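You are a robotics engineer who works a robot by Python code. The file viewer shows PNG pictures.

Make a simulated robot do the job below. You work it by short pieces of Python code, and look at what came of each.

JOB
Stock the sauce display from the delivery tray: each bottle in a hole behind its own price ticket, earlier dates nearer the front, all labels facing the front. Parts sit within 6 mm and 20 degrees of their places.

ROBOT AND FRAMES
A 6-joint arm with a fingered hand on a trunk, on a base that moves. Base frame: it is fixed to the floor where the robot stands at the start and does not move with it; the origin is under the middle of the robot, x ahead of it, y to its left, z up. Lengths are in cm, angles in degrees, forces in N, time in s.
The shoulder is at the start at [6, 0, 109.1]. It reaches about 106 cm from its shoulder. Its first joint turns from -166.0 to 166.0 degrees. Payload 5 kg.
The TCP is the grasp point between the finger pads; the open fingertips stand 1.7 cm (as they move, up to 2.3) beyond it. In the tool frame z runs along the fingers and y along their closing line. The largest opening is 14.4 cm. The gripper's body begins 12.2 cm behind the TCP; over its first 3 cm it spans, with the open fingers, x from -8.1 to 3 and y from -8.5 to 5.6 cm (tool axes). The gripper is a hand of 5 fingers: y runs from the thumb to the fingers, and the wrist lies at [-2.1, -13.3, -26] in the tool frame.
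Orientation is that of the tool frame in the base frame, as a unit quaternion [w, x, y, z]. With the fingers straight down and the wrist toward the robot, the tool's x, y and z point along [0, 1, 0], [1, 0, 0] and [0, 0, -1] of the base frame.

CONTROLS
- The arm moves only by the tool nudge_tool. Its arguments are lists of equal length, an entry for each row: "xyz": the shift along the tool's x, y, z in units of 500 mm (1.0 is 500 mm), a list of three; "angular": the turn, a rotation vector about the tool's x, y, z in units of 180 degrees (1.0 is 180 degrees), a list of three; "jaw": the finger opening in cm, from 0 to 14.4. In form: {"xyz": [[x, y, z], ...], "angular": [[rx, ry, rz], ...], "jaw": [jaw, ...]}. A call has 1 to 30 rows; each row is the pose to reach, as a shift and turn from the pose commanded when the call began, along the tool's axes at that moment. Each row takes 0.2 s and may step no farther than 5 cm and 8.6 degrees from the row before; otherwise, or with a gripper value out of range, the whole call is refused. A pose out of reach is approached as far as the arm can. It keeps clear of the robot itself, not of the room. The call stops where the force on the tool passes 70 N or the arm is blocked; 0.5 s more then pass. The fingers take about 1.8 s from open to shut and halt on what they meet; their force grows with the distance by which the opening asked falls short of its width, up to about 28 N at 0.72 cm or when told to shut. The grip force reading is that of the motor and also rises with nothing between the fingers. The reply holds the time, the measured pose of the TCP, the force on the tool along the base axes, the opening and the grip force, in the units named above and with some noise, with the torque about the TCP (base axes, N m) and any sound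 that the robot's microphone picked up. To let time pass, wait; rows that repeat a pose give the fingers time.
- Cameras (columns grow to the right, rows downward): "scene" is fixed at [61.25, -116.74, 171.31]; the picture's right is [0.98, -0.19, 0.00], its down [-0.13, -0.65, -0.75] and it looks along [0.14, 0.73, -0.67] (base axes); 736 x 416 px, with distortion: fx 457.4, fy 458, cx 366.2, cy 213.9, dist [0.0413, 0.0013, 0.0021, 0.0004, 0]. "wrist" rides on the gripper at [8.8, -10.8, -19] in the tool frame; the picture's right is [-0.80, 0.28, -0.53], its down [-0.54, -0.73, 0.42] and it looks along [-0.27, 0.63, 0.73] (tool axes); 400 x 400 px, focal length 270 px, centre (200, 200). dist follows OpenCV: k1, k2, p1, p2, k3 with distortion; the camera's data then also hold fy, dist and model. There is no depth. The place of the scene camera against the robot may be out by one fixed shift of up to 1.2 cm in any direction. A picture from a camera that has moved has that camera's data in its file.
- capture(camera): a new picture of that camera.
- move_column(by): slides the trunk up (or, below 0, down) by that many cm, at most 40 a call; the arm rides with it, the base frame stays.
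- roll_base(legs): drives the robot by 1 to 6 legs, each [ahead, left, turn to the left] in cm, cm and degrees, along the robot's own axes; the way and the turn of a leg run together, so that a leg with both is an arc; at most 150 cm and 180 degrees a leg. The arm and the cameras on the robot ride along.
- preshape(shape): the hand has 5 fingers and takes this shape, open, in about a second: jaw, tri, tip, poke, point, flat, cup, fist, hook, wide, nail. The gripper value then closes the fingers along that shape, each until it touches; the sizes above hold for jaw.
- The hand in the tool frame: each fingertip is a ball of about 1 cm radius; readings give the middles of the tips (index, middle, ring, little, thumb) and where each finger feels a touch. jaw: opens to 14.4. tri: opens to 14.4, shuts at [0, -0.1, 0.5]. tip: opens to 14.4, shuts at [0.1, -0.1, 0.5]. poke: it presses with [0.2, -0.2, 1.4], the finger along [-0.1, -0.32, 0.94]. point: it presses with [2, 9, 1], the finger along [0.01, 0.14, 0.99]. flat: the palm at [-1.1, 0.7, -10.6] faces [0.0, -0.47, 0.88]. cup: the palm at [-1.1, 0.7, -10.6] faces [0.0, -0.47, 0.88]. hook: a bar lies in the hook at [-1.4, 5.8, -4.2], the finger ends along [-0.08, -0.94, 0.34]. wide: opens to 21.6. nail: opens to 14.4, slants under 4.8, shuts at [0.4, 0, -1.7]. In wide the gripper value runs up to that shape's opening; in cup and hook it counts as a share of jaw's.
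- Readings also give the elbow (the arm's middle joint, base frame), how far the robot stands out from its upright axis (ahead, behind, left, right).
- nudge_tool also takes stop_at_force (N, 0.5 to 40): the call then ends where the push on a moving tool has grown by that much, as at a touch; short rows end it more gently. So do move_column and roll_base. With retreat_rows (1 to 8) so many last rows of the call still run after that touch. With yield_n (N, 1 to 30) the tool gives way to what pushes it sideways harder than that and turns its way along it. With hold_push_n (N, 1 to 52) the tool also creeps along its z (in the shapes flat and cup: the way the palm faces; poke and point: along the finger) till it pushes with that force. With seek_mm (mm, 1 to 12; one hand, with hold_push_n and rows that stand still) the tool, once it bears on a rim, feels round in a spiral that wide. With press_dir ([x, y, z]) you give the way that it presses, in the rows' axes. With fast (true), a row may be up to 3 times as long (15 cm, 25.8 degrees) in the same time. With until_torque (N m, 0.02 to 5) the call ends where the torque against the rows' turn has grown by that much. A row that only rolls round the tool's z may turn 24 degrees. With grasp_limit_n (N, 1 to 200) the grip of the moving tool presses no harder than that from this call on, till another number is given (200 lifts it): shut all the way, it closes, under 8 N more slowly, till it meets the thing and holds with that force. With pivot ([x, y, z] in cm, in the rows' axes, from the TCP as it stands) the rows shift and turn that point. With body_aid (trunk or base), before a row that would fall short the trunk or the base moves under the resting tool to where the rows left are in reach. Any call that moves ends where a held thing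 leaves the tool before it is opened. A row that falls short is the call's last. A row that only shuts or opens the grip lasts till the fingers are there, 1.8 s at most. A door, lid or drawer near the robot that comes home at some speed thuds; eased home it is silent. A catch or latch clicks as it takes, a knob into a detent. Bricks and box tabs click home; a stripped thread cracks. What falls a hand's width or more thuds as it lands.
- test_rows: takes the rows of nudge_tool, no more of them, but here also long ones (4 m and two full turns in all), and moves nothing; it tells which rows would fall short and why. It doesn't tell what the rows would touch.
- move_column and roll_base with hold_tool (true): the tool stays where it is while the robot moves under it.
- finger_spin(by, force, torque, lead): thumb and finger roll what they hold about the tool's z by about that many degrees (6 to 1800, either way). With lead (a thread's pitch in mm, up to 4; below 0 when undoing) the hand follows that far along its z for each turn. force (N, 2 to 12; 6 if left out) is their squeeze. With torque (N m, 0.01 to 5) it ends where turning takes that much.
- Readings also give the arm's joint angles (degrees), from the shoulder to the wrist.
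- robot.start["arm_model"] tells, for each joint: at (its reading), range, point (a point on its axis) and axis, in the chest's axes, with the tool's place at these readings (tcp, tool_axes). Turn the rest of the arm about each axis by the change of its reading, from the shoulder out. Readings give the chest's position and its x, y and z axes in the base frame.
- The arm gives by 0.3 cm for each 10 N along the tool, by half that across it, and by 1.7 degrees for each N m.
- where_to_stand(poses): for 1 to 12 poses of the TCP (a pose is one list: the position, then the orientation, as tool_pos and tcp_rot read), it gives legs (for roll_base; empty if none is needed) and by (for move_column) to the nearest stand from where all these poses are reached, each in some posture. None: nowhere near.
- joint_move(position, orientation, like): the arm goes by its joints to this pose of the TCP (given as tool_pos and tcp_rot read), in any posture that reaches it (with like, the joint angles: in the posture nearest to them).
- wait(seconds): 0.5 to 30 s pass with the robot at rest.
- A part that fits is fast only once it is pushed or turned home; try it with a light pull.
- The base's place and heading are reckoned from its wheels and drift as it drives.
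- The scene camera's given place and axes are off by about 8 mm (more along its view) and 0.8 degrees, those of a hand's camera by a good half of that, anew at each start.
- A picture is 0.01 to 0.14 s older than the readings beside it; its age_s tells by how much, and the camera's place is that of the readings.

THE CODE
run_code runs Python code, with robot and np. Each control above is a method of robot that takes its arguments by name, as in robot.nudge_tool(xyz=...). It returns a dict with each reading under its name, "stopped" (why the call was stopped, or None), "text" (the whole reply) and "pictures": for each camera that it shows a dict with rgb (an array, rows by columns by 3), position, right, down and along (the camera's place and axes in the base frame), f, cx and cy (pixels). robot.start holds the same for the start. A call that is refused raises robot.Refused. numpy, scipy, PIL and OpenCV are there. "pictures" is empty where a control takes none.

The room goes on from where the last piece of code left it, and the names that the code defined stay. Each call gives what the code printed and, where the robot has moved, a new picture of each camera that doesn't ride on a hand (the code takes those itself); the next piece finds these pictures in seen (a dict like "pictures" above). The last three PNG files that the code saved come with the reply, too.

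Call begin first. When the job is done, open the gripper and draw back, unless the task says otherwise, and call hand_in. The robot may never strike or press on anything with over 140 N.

Request:
begin()

```text
The code runs in /workdir/runs/start0.
t: 0.0
tool_pos: [53.3, 7.98, 120.2]
tcp_rot: [0.0, 0.707, 0.707, 0.0]
wrist_force: [0.5, 0.4, -0.2]
ft_torque: [0.01, -0.02, -0.01]
grip_width: 14.37
gripper_force: 0.0
shape: jaw
fingertips: [[0.86, 8.14, 0.51], [-1.58, 8.16, 0.53], [-3.92, 8.26, 0.11], [-6.09, 7.98, -2.57], [0.0, -8.31, 0.29]]
joint angles: [-9.6, -17.3, 0.0, 109.6, -23.5, 60.0, -3.7]
elbow: [-0.68, -1.3, 143.94]
trunk travel left (down, up): [-50.0, 9.0]
robot x, y, heading: [0.13, -0.02, 0.1]
stands out: [64.0, 31.9, 31.9, 31.9]
chest position: [0.06, 0.03, 109.09]
chest axes: [[1.0, 0.0, -0.0004], [0.0, 1.0, -0.0005], [0.0004, 0.0005, 1.0]]
at 0 s; pictures: scene
```

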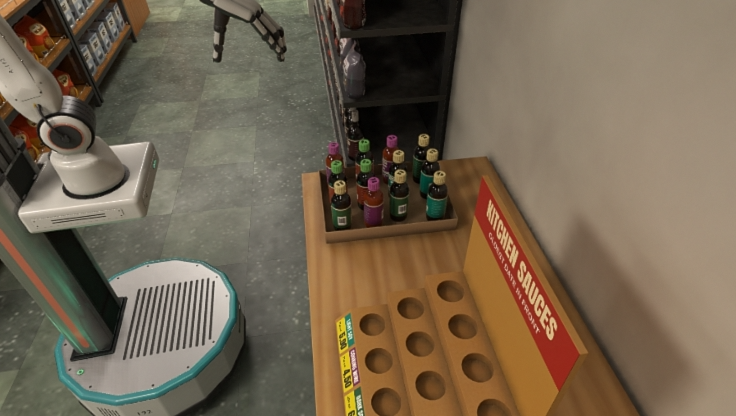

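```python
import numpy as np, cv2, json, time
from PIL import Image
print(robot.start.keys())
print(robot.start['arm_model'])
p=robot.start['pictures']['scene']
print({k:v for k,v in p.items() if k!='rgb'})
Image.fromarray(p['rgb']).crop((280,110,600,416)).resize((1280,1224),Image.LANCZOS).save('s.png')
r=robot.capture(camera='wrist')
print(r['text'])
w=r['pictures']['wrist']
print({k:v for k,v in w.items() if k!='rgb'})
Image.fromarray(w['rgb']).resize((1000,1000),Image.LANCZOS).save('w.png')
```

```text
dict_keys(['stopped', 'text', 't', 'tool_pos', 'tcp_rot', 'wrist_force', 'ft_torque', 'grip_width', 'gripper_force', 'shape', 'fingertips', 'joint angles', 'elbow', 'trunk travel left (down, up)', 'robot x, y, heading', 'stands out', 'chest position', 'chest axes', 'pictures', 'arm_model'])
{'at': [-9.61, -17.31, 0.0, 109.6, -23.53, 60.01, -3.73], 'range': [[-164.0, 164.0], [-84.0, 118.0], [0.0, 0.0], [2.0, 147.0], [-164.0, 164.0], [-164.0, 164.0], [-172.0, 172.0]], 'point': [[5.97, -0.05, -17.14], [5.96, -0.06, 0.03], [2.84, -0.59, 10.16], [-0.75, -1.21, 34.96], [12.34, 1.01, 38.35], [39.83, 5.66, 37.25], [44.04, 5.66, 31.66]], 'axis': [[0.0004, 0.0005, -1.0], [-0.167, 0.986, 0.0005], [0.0, 0.0, 0.0], [-0.167, 0.986, 0.0005], [0.9852, 0.1668, -0.0395], [0.3467, 0.8641, -0.3649], [0.6023, 0.0001, -0.7983]], 'slides': [False, False, False, False, False, False, False], 'tcp': [53.17, 7.8, 11.24], 'tool_axes': [[0.0006, 1.0, 0.0005], [1.0, -0.0006, 0.0006], [0.0006, 0.0005, -1.0]]}
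{'position': array([  61.25, -116.74,  171.31]), 'right': array([ 0.9815, -0.1917,  0.    ]), 'down': array([-0.1278, -0.6544, -0.7453]), 'along': array([ 0.1429,  0.7315, -0.6667]), 'f': 457.4, 'cx': 366.2, 'cy': 213.9, 'fy': 458.0, 'dist': array([0.0413, 0.0013, 0.0021, 0.0004, 0.    ]), 'model': 'radial', 'age_s': 0.06}
taken
{'position': array([ 42.48,  16.52, 139.04]), 'right': array([ 0.2835, -0.796 ,  0.5348]), 'down': array([-0.7262, -0.5425, -0.4225]), 'along': array([ 0.6264, -0.2686, -0.7318]), 'f': 269.8, 'cx': 200.0, 'cy': 200.0, 'age_s': 0.049}
at 0 s; pictures: s.png, w.png
```

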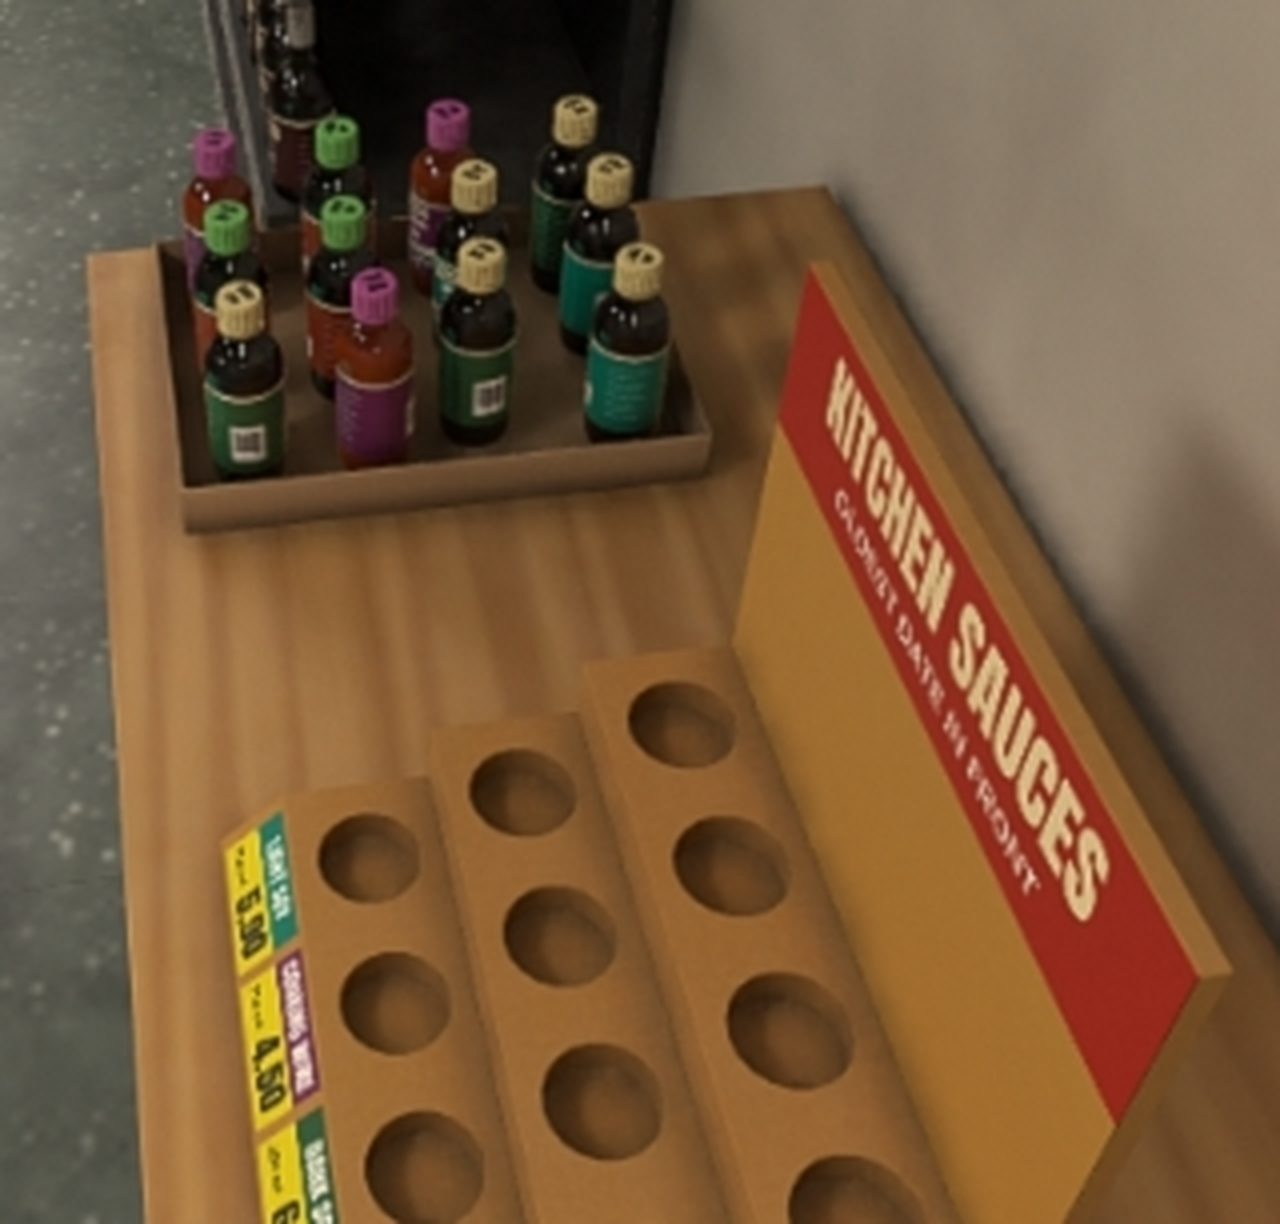

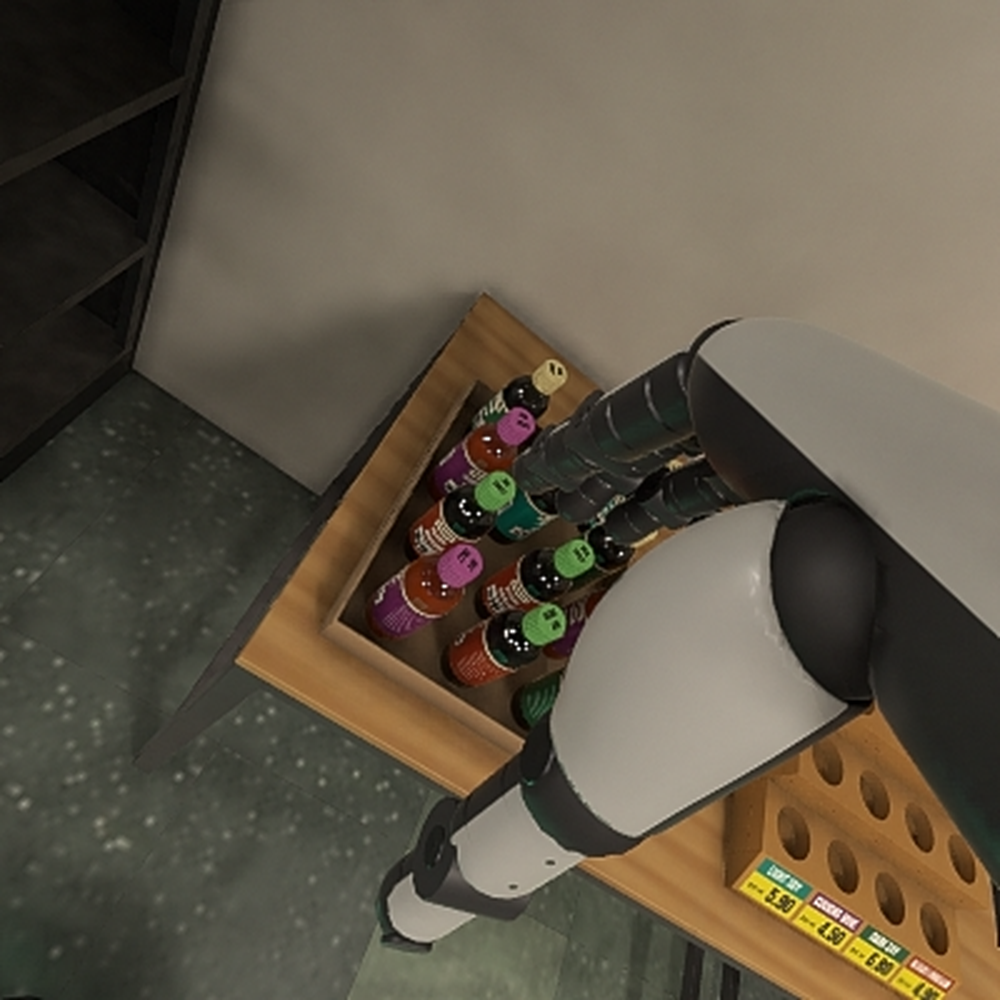

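```python
from scipy.spatial.transform import Rotation as Rot
from scipy.optimize import least_squares
import pickle
def q2R(q): return Rot.from_quat([q[1],q[2],q[3],q[0]]).as_matrix()
def R2q(R):
    q=Rot.from_matrix(R).as_quat(); return [float(q[3]),float(q[0]),float(q[1]),float(q[2])]
def ray(c,u,v):
    if 'dist' in c:
        K=np.array([[c['f'],0,c['cx']],[0,c.get('fy',c['f']),c['cy']],[0,0,1]])
        x,y=cv2.undistortPoints(np.array([[[u,v]]],float),K,np.array(c['dist']))[0,0]
    else: x,y=(u-c['cx'])/c['f'],(v-c['cy'])/c['f']
    d=np.array(c['along'])+x*np.array(c['right'])+y*np.array(c['down'])
    return np.array(c['position']),d/np.linalg.norm(d)
def proj(c,P):
    P=np.atleast_2d(P)-np.array(c['position'])
    X=np.stack([P@c['right'],P@c['down'],P@c['along']],1)
    x,y=X[:,0]/X[:,2],X[:,1]/X[:,2]
    if 'dist' in c:
        k1,k2,p1,p2,k3=c['dist']; r2=x*x+y*y; f=1+k1*r2+k2*r2**2+k3*r2**3
        x,y=x*f+2*p1*x*y+p2*(r2+2*x*x), y*f+p1*(r2+2*y*y)+2*p2*x*y
    return np.stack([c['cx']+c['f']*x,c['cy']+c.get('fy',c['f'])*y],1)
def tri(obs):
    A=np.zeros((3,3));b=np.zeros(3);rs=[ray(*o) for o in obs]
    for o,d in rs:
        M=np.eye(3)-np.outer(d,d);A+=M;b+=M@o
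    P=np.linalg.solve(A,b)
    return P,[float(np.linalg.norm(np.cross(P-o,d))) for o,d in rs]
def onz(c,u,v,z):
    o,d=ray(c,u,v); return o+d*(z-o[2])/d[2]
S0=robot.start['pictures']['scene'];W0=w
def sp(x,y): return (S0,280+x/4-.5,110+y/4-.5)
def wp(x,y): return (W0,x/2.5-.5,y/2.5-.5)
for n,a,b in [('purple cap',(214,140),(465,558)),('green',(337,128),(500,486)),('purp2',(448,110),(521,419)),('cream',(575,107),(556,371)),('tablecorner',(88,256),(238,660)),('tablecorner2',(826,186),(484,292)),('tray',(155,243),(332,622)),('hole11',(368,857),(793,833)),('hole12',(395,1003),(843,866)),('hole13',(424,1168),(890,898)),('hole21',(523,792),(826,762)),('hole22',(559,936),(874,795))]:
    P,e=tri([sp(*a),wp(*b)]);print(n,P.round(1),np.round(e,2))
```

```text
purple cap [73.8  1.1 93.9] [0.15 0.15]
green [83.1  0.6 93.9] [0.43 0.43]
purp2 [92.   1.2 94. ] [0.41 0.41]
cream [101.8  -0.4  94.1] [0.48 0.48]
tablecorner [63.4 11.4 76.8] [0.28 0.28]
tablecorner2 [129.    8.5  76.8] [0.64 0.64]
tray [68.9  6.3 81.1] [0.25 0.25]
hole11 [ 74.5 -55.5  81. ] [0.05 0.05]
hole12 [ 74.2 -64.8  80.9] [0.11 0.11]
hole13 [ 73.7 -74.   80.9] [0.14 0.14]
hole21 [ 83.2 -56.   85.4] [0.17 0.17]
hole22 [ 82.9 -65.2  85.4] [0.01 0.01]
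at 0 s; pictures: none, as the robot has not moved
```

```python
AM=robot.start['arm_model']
Q0=np.array(AM['at']);PT=np.array(AM['point']);AX=np.array(AM['axis']);RG=np.array(AM['range'])
R0m=np.array(AM['tool_axes']).T; P0m=np.array(AM['tcp'])
u_,_,v_=np.linalg.svd(R0m);R0m=u_@v_
JI=[0,1,3,4,5,6]
def rodr(a,t):
    a=a/np.linalg.norm(a);K=np.array([[0,-a[2],a[1]],[a[2],0,-a[0]],[-a[1],a[0],0]])
    return np.eye(3)+np.sin(t)*K+(1-np.cos(t))*K@K
def fk(q,full=False):
    R=np.eye(3);t=np.zeros(3);pts=[];axs=[]
    for i in JI:
        pts.append(R@PT[i]+t);axs.append(R@AX[i])
        Ri=rodr(AX[i],np.radians(q[i]-Q0[i]));ti=PT[i]-Ri@PT[i]
        t=R@ti+t;R=R@Ri
    if full: return R@P0m+t,R@R0m,np.array(pts),np.array(axs)
    return R@P0m+t,R@R0m
def ik(p,R,q0,it=60):
    q=np.array(q0,float)
    for k in range(it):
        pp,RR,pts,axs=fk(q,True)
        e=np.r_[p-pp,30*Rot.from_matrix(R@RR.T).as_rotvec()]
        if np.linalg.norm(e)<0.02: return q,True
        J=np.vstack([np.cross(axs,pp-pts).T,30*axs.T])
        dq=np.degrees(J.T@np.linalg.solve(J@J.T+0.5*np.eye(6),e))
        m=np.abs(dq).max()
        if m>15:dq*=15/m
        q[JI]+=dq;q=np.clip(q,RG[:,0],RG[:,1])
    return q,False
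def Rz(a): return rodr(np.array([0,0,1.]),np.radians(a))
def Ry(a): return rodr(np.array([0,1.,0]),np.radians(a))
def Rx(a): return rodr(np.array([1.,0,0]),np.radians(a))
RD=np.array([[0,1,0],[1,0,0],[0,0,-1.]]).T
# header
for n,a in [('board bottom far',(735,643))]:
    print(n,onz(*sp(*a),89.8).round(1))
Pb=onz(*sp(735,643),89.8)
for z in range(105,125,2): print(z,proj(S0,[Pb[0],Pb[1],z]).round(1), sp(810,266)[1:])
for a in [(683,723),(731,866),(790,1029)]: print(onz(*sp(*a),89.8).round(1))
caps=[(214,140),(337,128),(448,110),(575,107),(227,213),(343,208),(474,172),(610,166),(238,294),(375,281),(482,250),(639,256)]
for a in caps: print(onz(*sp(*a),94).round(1))
for base in [(20,-38,109),(20,-38,118),(20,-38,100)]:
  for P in [(74,1,93),(102,0,93),(74,-18,93),(74,-56,94),(92,-56,103),(92,-84,103),(74,-84,94),(80,-36,93)]:
    out=[]
    q,ok=ik(np.array(P)-base,RD,Q0)
    for sgn in (-1,1):
        qq=q.copy();a=0
        while abs(a)<270:
            q2,ok2=ik(np.array(P)-base,Rz(a+sgn*5)@RD,qq,20)
            if not ok2:break
            a+=sgn*5;qq=q2
        out.append(a)
    print(base,P,ok,q.round(0),out)
```

```text
board bottom far [ 97.3 -51.1  89.8]
105 [[473.3 222.6]] (482.0, 176.0)
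107 [[474.8 215.6]] (482.0, 176.0)
109 [[476.3 208.4]] (482.0, 176.0)
111 [[477.9 201. ]] (482.0, 176.0)
113 [[479.5 193.4]] (482.0, 176.0)
115 [[481.2 185.6]] (482.0, 176.0)
117 [[482.9 177.5]] (482.0, 176.0)
119 [[484.7 169.1]] (482.0, 176.0)
121 [[486.6 160.6]] (482.0, 176.0)
123 [[488.5 151.7]] (482.0, 176.0)
[ 92.3 -56.1  89.8]
[ 91.7 -65.6  89.8]
[ 91.3 -74.9  89.8]
[74.   1.2 94. ]
[83.5  1.  94. ]
[92.5  1.8 94. ]
[102.3   0.3  94. ]
[73.6 -8.5 94. ]
[81.9 -9.5 94. ]
[92.4 -6.8 94. ]
[102.5  -8.   94. ]
[ 72.9 -18.   94. ]
[ 82.4 -18.4  94. ]
[ 90.6 -16.3  94. ]
[101.2 -19.2  94. ]
(20, -38, 109) (74, 1, 93) True [-47.  20.   0. 108. -60.  41.  73.] [-125, 155]
(20, -38, 109) (102, 0, 93) True [-30.  56.   0.  48. -39.  53.  29.] [-25, 60]
(20, -38, 109) (74, -18, 93) True [-27.   4.   0. 129. -57.  24.  66.] [-195, 140]
(20, -38, 109) (74, -56, 94) True [ 30.   4.   0. 127.  42.  27. -78.] [-240, 100]
(20, -38, 109) (92, -56, 103) True [ 21.  22.   0.  90.  11.  41. -46.] [-130, 85]
(20, -38, 109) (92, -84, 103) True [ 42.  52.   0.  42.   8.  71. -70.] [-100, 10]
(20, -38, 109) (74, -84, 94) True [ 54.  31.   0.  89.  29.  53. -95.] [-180, 70]
(20, -38, 109) (80, -36, 93) True [  0.   6.   0. 126.  -3.  12.  -3.] [-220, 120]
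(20, -38, 118) (74, 1, 93) True [-47.  29.   0. 110. -72.  34.  92.] [-180, 160]
(20, -38, 118) (102, 0, 93) True [-30.  62.   0.  51. -41.  44.  37.] [-30, 65]
(20, -38, 118) (74, -18, 93) True [-27.  15.   0. 131. -96.  19. 109.] [-195, 15]
(20, -38, 118) (74, -56, 94) True [  30.   15.    0.  129.   77.   20. -112.] [-20, 100]
(20, -38, 118) (92, -56, 103) True [ 21.  27.   0.  95.  22.  30. -52.] [-140, 95]
(20, -38, 118) (92, -84, 103) True [ 42.  53.   0.  52.  16.  59. -73.] [-110, 20]
(20, -38, 118) (74, -84, 94) True [  54.   39.    0.   91.   40.   45. -104.] [-185, 75]
(20, -38, 118) (80, -36, 93) True [  0.  17.   0. 128.  -1.  -3.   2.] [-90, 220]
(20, -38, 100) (74, 1, 93) True [-47.  14.   0. 102. -53.  51.  57.] [-100, 155]
(20, -38, 100) (102, 0, 93) True [-30.  55.   0.  39. -39.  65.  19.] [-15, 50]
(20, -38, 100) (74, -18, 93) True [-27.  -4.   0. 123. -42.  36.  42.] [-200, 140]
(20, -38, 100) (74, -56, 94) True [ 30.  -3.   0. 121.  23.  39. -63.] [-245, 95]
(20, -38, 100) (92, -56, 103) True [ 21.  19.   0.  81.   3.  54. -43.] [-120, 70]
(20, -38, 100) (92, -84, 103) False [ 42.  63.   0.  10.  -4.  95. -69.] [0, 0]
(20, -38, 100) (74, -84, 94) True [ 54.  27.   0.  83.  21.  62. -89.] [-165, 65]
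(20, -38, 100) (80, -36, 93) True [  0.  -2.   0. 121.  -7.  28.  -7.] [-225, 120]
at 0 s; pictures: none, as the robot has not moved
```

```python
from scipy.spatial.transform import Slerp
ST={'r':robot.start,'jaw':14.4}
def upd(r):
    ST['r']=r; return r
def cur():
    r=ST['r']; return np.array(r['tool_pos'],float),q2R(r['tcp_rot'])
def brief(r=None):
    r=r or ST['r']
    p=np.array(r['tool_pos']);R=q2R(r['tcp_rot'])
    print('t',r['t'],'pos',p.round(2),'yaw',round(float(np.degrees(np.arctan2(R[1,1],R[0,1]))),1),'z',R[:,2].round(3),'F',r['wrist_force'],'grip',r['grip_width'],r['gripper_force'],'q',r['joint angles'],'stop',r['stopped'])
def path(p0,R0,p1,R1,step=4.0,ang=7.0):
    rv=Rot.from_matrix(R1@R0.T).as_rotvec()
    n=int(max(1,np.ceil(np.linalg.norm(p1-p0)/step),np.ceil(np.degrees(np.linalg.norm(rv))/ang)))
    return [(p0+(p1-p0)*k/n,Rot.from_rotvec(rv*k/n).as_matrix()@R0) for k in range(1,n+1)]
def rows(poses,p0,R0,jaw):
    return dict(xyz=[(R0.T@(p-p0)/50).tolist() for p,R in poses],angular=[(Rot.from_matrix(R0.T@R).as_rotvec()/np.pi).tolist() for p,R in poses],jaw=[float(jaw)]*len(poses))
def simq(poses,q=None):
    q=np.array(ST['r']['joint angles'] if q is None else q,float);ch=np.array(ST['r']['chest position']);CA=np.array(ST['r']['chest axes']).T
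    out=[];mx=0
    for p,R in poses:
        q2,ok=ik(CA.T@(p-ch),CA.T@R,q,40)
        if not ok: return None,999
        mx=max(mx,np.abs(q2-q).max());q=q2;out.append(q)
    return np.array(out),mx
def follow(poses,jaw=None,**kw):
    if jaw is not None: ST['jaw']=jaw
    i=0
    while i<len(poses):
        p0,R0=cur()
        ch=[]
        for p,R in poses[i:i+30]:
            if np.linalg.norm(Rot.from_matrix(R0.T@R).as_rotvec())>np.radians(170):break
            ch.append((p,R))
        r=upd(robot.nudge_tool(**rows(ch,p0,R0,ST['jaw']),**kw))
        i+=len(ch)
        if r['stopped']: print('STOPPED',r['stopped']);return r
    return r
def goto(p,R=None,jaw=None,step=4.0,ang=7.0,check=True,**kw):
    p0,R0=cur();R=R0 if R is None else R
    ps=path(p0,R0,np.array(p,float),R,step,ang)
    if check:
        qs,mx=simq(ps)
        if qs is None or mx>40: raise Exception(f'path bad {mx}')
    return follow(ps,jaw,**kw)
PICS={}
def cap(name=None,cam='wrist'):
    r=robot.capture(camera=cam);c=r['pictures'][cam]
    if name: PICS[name]=c
    return c
def save(c,fn,s=2.5,box=None,rot=0):
    im=Image.fromarray(c['rgb'])
    if box: im=im.crop(box)
    im=im.resize((int(im.width*s),int(im.height*s)),Image.LANCZOS)
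    if rot: im=im.rotate(rot,Image.BICUBIC,expand=True)
    im.save(fn)
r=goto([45,-10,122],Rz(-70)@RD);brief();print(r['text'])
c=cap('a1');save(c,'w.png')
```

```text
t 2.4 pos [ 44.89 -10.07 122.14] yaw -69.8 z [ 0.005  0.009 -1.   ] F [-0.5, -1.6, 0.4] grip 14.37 0.1 q [-2.6, -20.4, 0.0, 109.5, -64.2, 96.0, 46.4] stop None
t: 2.4
tool_pos: [44.89, -10.07, 122.14]
tcp_rot: [-0.004, 0.985, 0.175, 0.003]
wrist_force: [-0.5, -1.6, 0.4]
ft_torque: [0.01, -0.03, 0.02]
grip_width: 14.37
gripper_force: 0.1
shape: jaw
fingertips: [[0.86, 8.14, 0.51], [-1.58, 8.16, 0.53], [-3.92, 8.26, 0.11], [-6.1, 8.01, -2.63], [0.0, -8.31, 0.29]]
joint angles: [-2.6, -20.4, 0.0, 109.5, -64.2, 96.0, 46.4]
elbow: [-2.84, -0.53, 143.45]
joints allow a turn about the tool's z of: [70.0, -160.0]
trunk travel left (down, up): [-50.0, 9.0]
robot x, y, heading: [0.13, -0.02, 0.1]
stands out: [50.6, 31.9, 31.9, 31.9]
chest position: [0.04, -0.01, 109.09]
chest axes: [[1.0, 0.0, -0.0002], [0.0, 1.0, -0.0002], [0.0002, 0.0002, 1.0]]
at 2 s; pictures: scene, w.png
```

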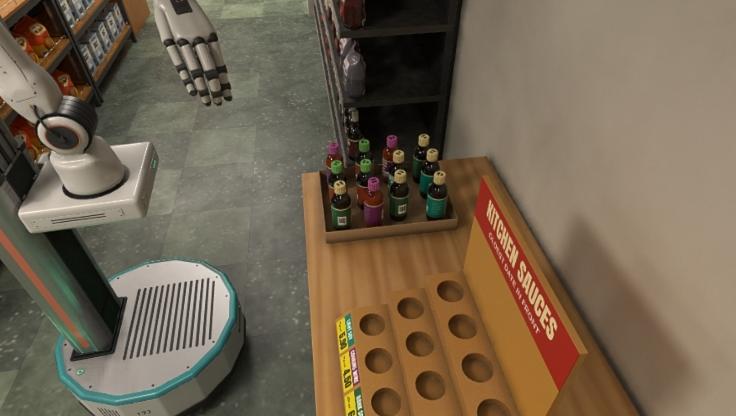

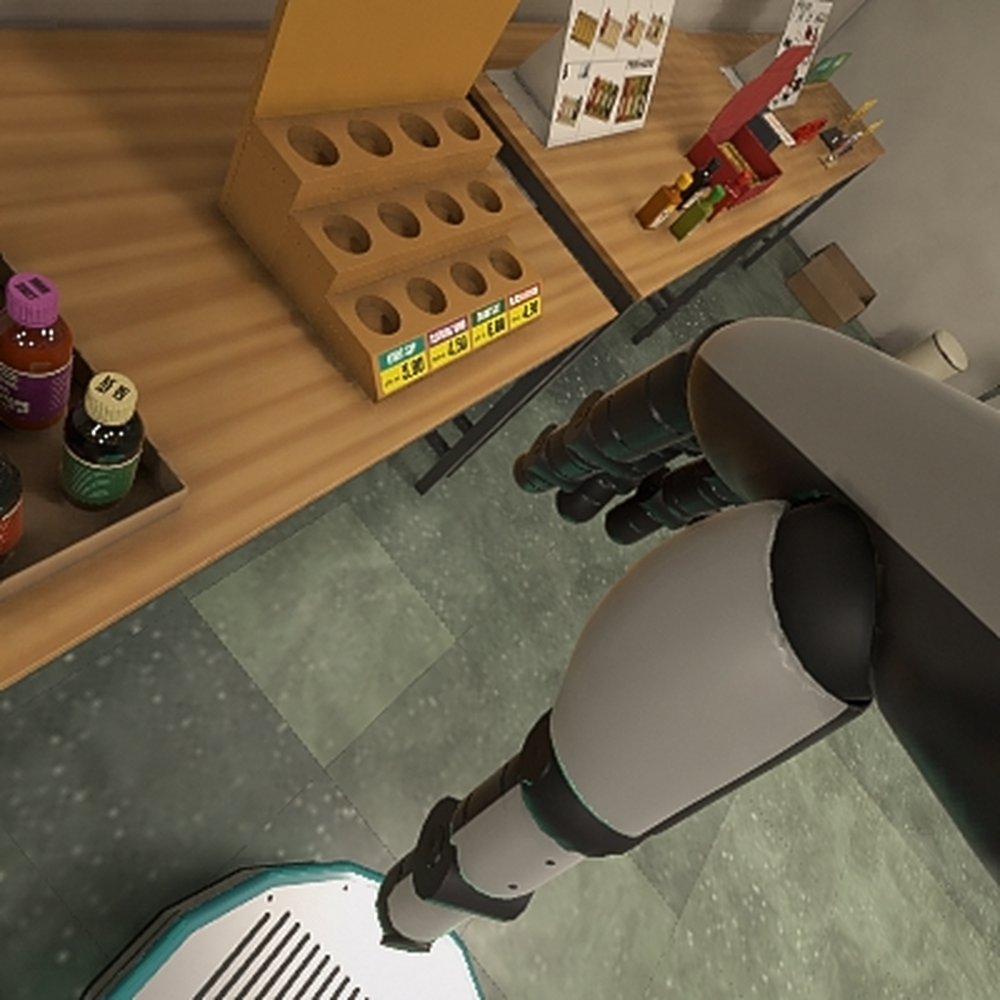

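```python
r=upd(robot.roll_base(legs=[[24,-40,0]]));print(r['text'])
c=cap('a2');save(c,'w.png')
```

```text
t: 5.3
tool_pos: [68.94, -50.4, 122.03]
tcp_rot: [0.0, 0.985, 0.172, 0.0]
wrist_force: [-0.6, 0.7, 0.0]
ft_torque: [-0.02, -0.04, -0.01]
grip_width: 14.37
gripper_force: 0.1
shape: jaw
fingertips: [[0.86, 8.14, 0.51], [-1.58, 8.16, 0.53], [-3.92, 8.26, 0.11], [-6.1, 8.01, -2.63], [0.0, -8.31, 0.29]]
joint angles: [-3.0, -20.3, 0.0, 109.5, -64.8, 96.3, 46.6]
elbow: [21.31, -40.39, 143.57]
trunk travel left (down, up): [-50.0, 9.0]
robot x, y, heading: [23.98, -40.15, -0.3]
stands out: [50.6, 31.9, 31.9, 31.9]
chest position: [24.08, -39.96, 109.08]
chest axes: [[1.0, -0.0046, -0.0001], [0.0046, 1.0, -0.0005], [0.0001, 0.0005, 1.0]]
at 5 s; pictures: scene, w.png
```

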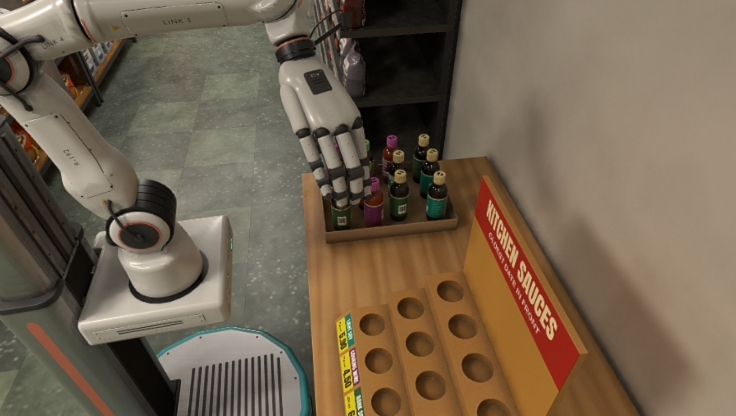

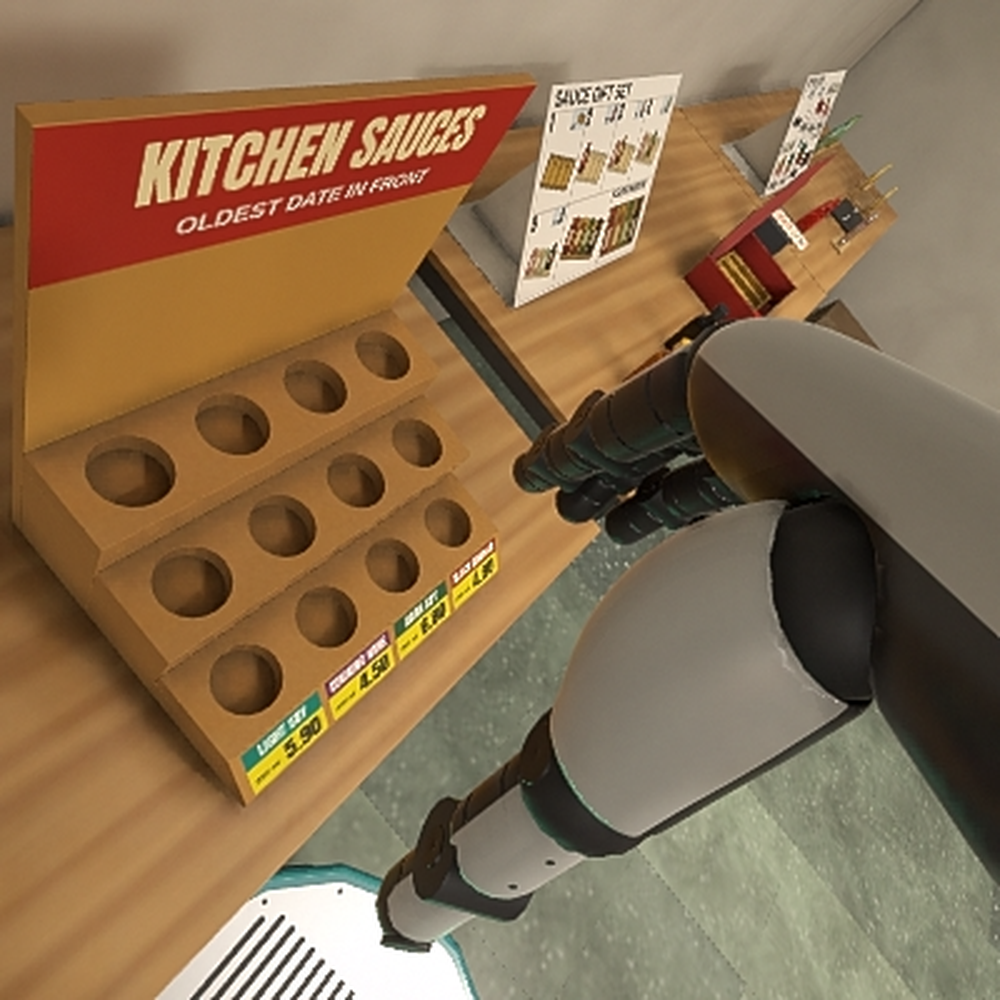

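```python
POSE={}
def shot(name):
    r=upd(robot.wait(seconds=0.5));c=cap(name);POSE[name]=cur();return c
shot('d0')
goto([66,-76,108],Rz(-70)@RD);brief();c=shot('d1');save(c,'w1.png')
goto([64,-84,108],Rz(-30)@RD);brief();c=shot('d2');save(c,'w2.png')
goto([74,-62,108],Rz(-100)@RD);brief();c=shot('d3');save(c,'w3.png')
```

```text
t 8.0 pos [ 66.1  -75.58 107.96] yaw -70.1 z [ 0.004  0.003 -1.   ] F [-0.1, -0.9, -0.2] grip 14.39 0.0 q [38.8, -9.5, 0.0, 119.8, -40.5, 47.0, 35.8] stop None
t 10.8 pos [ 63.87 -84.24 108.22] yaw -30.0 z [ 0.003  0.002 -1.   ] F [0.7, -0.2, -0.2] grip 14.39 0.0 q [61.5, 1.3, 0.0, 108.4, 16.4, 48.1, -61.3] stop None
t 14.6 pos [ 74.14 -62.01 107.82] yaw -99.8 z [-0.008 -0.003 -1.   ] F [0.3, -0.1, 0.1] grip 14.39 0.0 q [10.5, 2.1, 0.0, 108.1, -64.8, 87.7, 76.1] stop None
at 15 s; pictures: scene, w1.png, w2.png, w3.png
```

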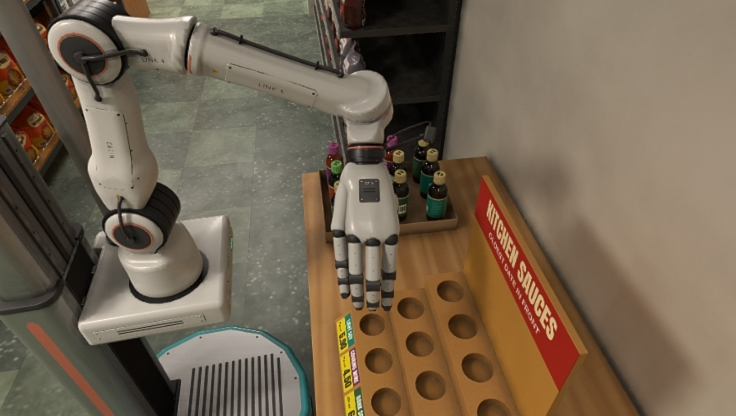

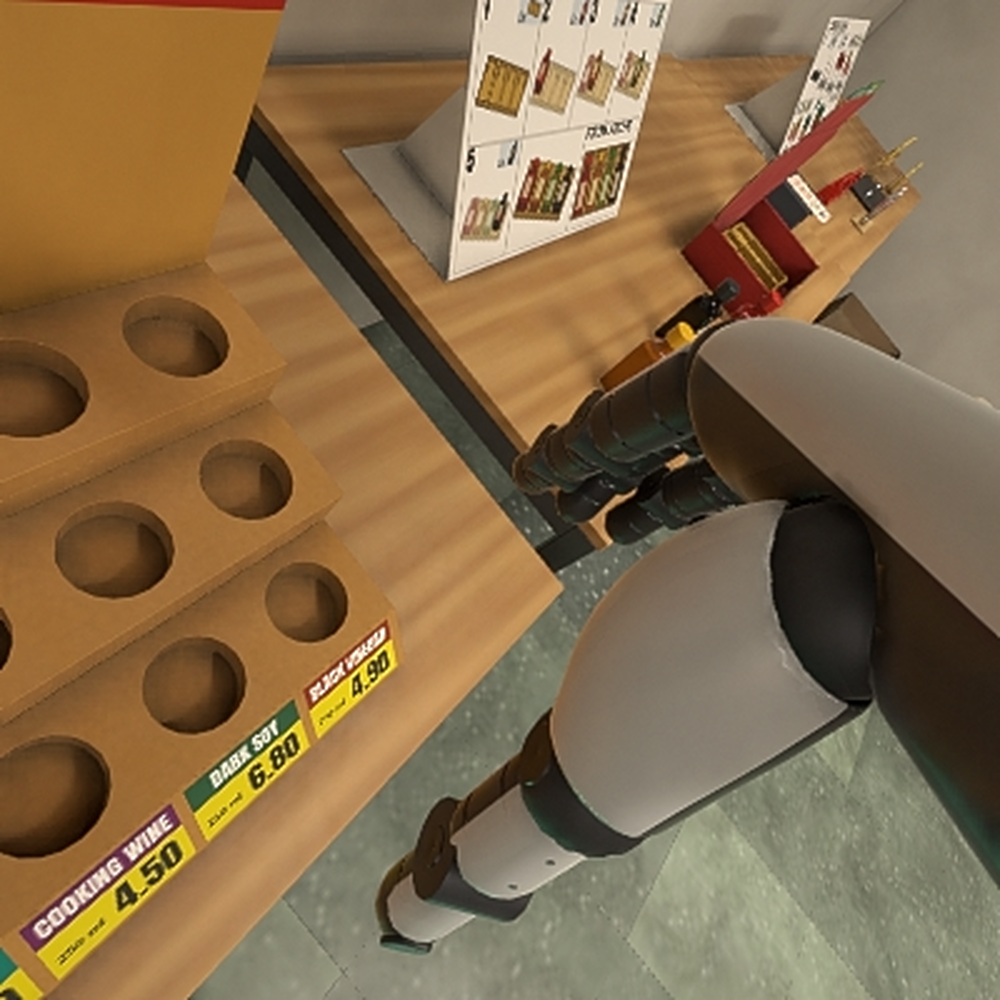

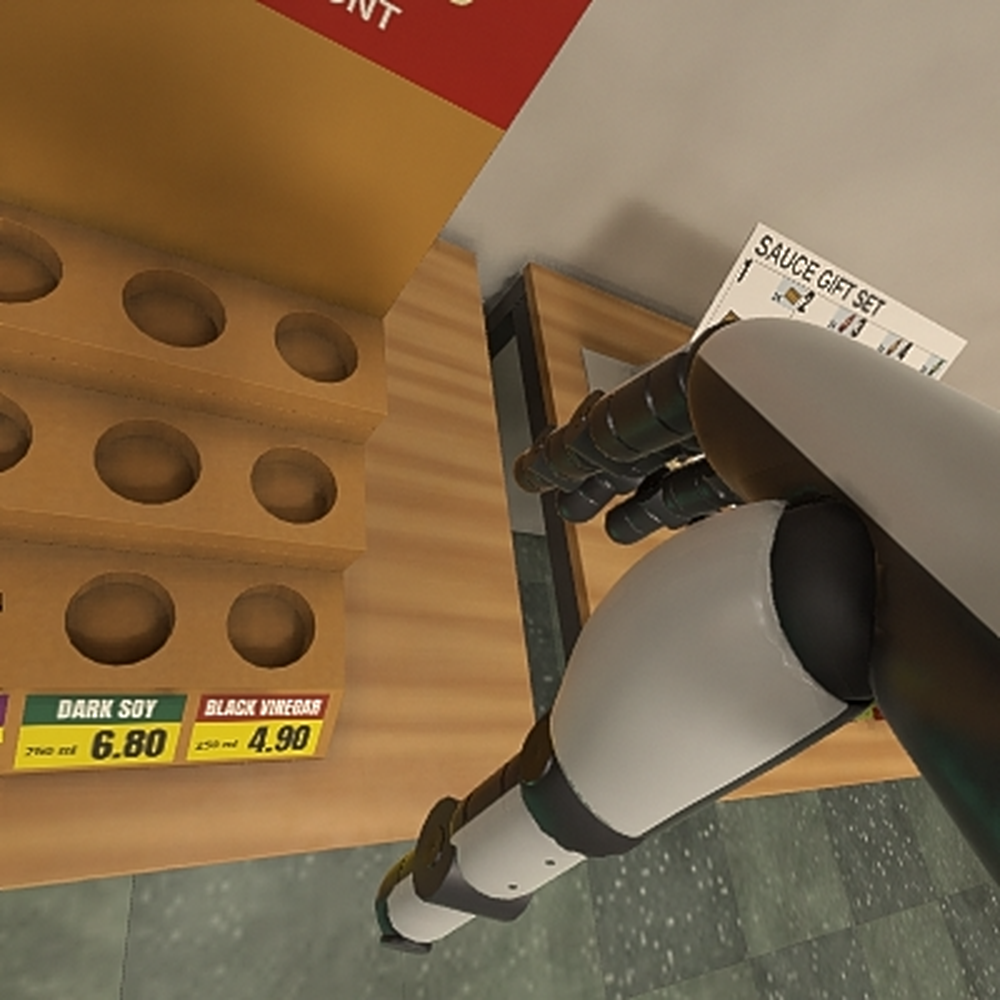

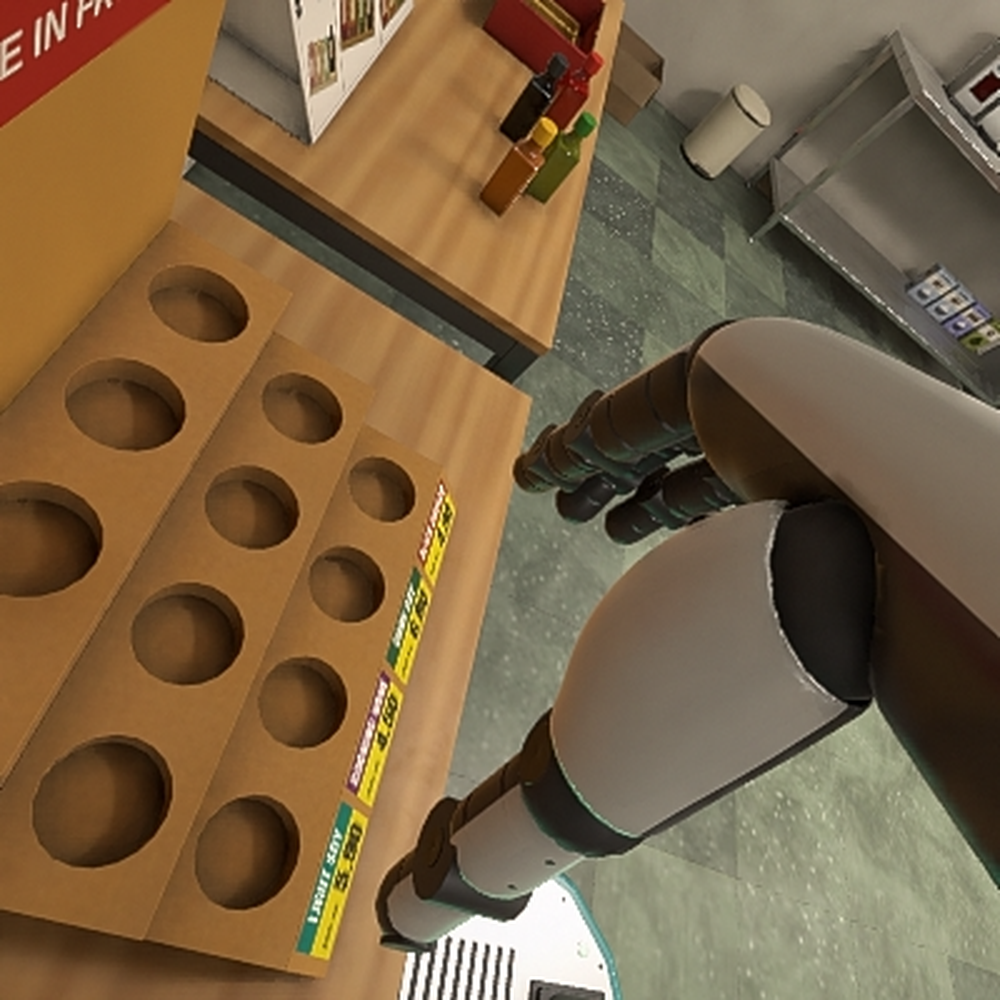

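```python
L=[]
for i in range(8):
    r=upd(robot.wait(seconds=0.5));L.append(r['tool_pos']+list(np.degrees(Rot.from_matrix(q2R(r['tcp_rot'])@(Rz(-100)@RD).T).as_rotvec()))+r['joint angles']+r['chest position'])
L=np.array(L);print(L.mean(0).round(2));print(L.std(0).round(3))
cs=[robot.capture(camera='wrist') for i in range(4)]
print(cs[0].keys())
for c in cs: c=c['pictures']['wrist'];print(c['position'],c['along'],c['right'])
goto([68,-58,108],Rz(-55)@RD);brief();c=shot('d4');save(c,'w1.png')
goto([66,-78,112],Rz(0)@RD);brief();c=shot('d5');save(c,'w2.png')
goto([72,-84,114],Rz(35)@RD);brief();c=shot('d6');save(c,'w3.png')
```

```text
[ 74.14 -61.99 107.81  -0.19   0.48   0.24  10.4    2.1    0.   108.1
 -64.8   87.7   76.1   24.15 -40.02 109.15]
[0. 0. 0. 0. 0. 0. 0. 0. 0. 0. 0. 0. 0. 0. 0. 0.]
dict_keys(['stopped', 'text', 'taken', 'pictures'])
[ 84.74 -52.89 126.53] [-0.3749 -0.5744 -0.7277] [-0.8298 -0.1421  0.5397]
[ 84.74 -52.89 126.53] [-0.3749 -0.5744 -0.7277] [-0.8298 -0.1421  0.5397]
[ 84.74 -52.89 126.53] [-0.3749 -0.5744 -0.7277] [-0.8298 -0.1421  0.5397]
[ 84.74 -52.89 126.53] [-0.3749 -0.5744 -0.7277] [-0.8298 -0.1421  0.5397]
t 21.1 pos [ 67.77 -58.02 107.96] yaw -55.1 z [ 0.007 -0.002 -1.   ] F [0.1, 0.5, 0.0] grip 14.39 0.1 q [16.0, -23.9, 0.0, 132.1, -45.9, 53.4, 42.1] stop None
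t 24.3 pos [ 66.12 -78.05 111.99] yaw 0.0 z [-0.004  0.007 -1.   ] F [0.3, -0.5, 0.3] grip 14.39 0.1 q [60.1, 2.5, 0.0, 101.6, 16.5, 72.2, -94.0] stop None
t 26.6 pos [ 72.01 -83.88 113.91] yaw 35.1 z [ 0.001 -0.003 -1.   ] F [0.3, 0.2, 0.3] grip 14.39 0.0 q [58.4, 29.7, 0.0, 62.7, 1.4, 109.7, -130.0] stop None
at 27 s; pictures: scene, w1.png, w2.png, w3.png
```

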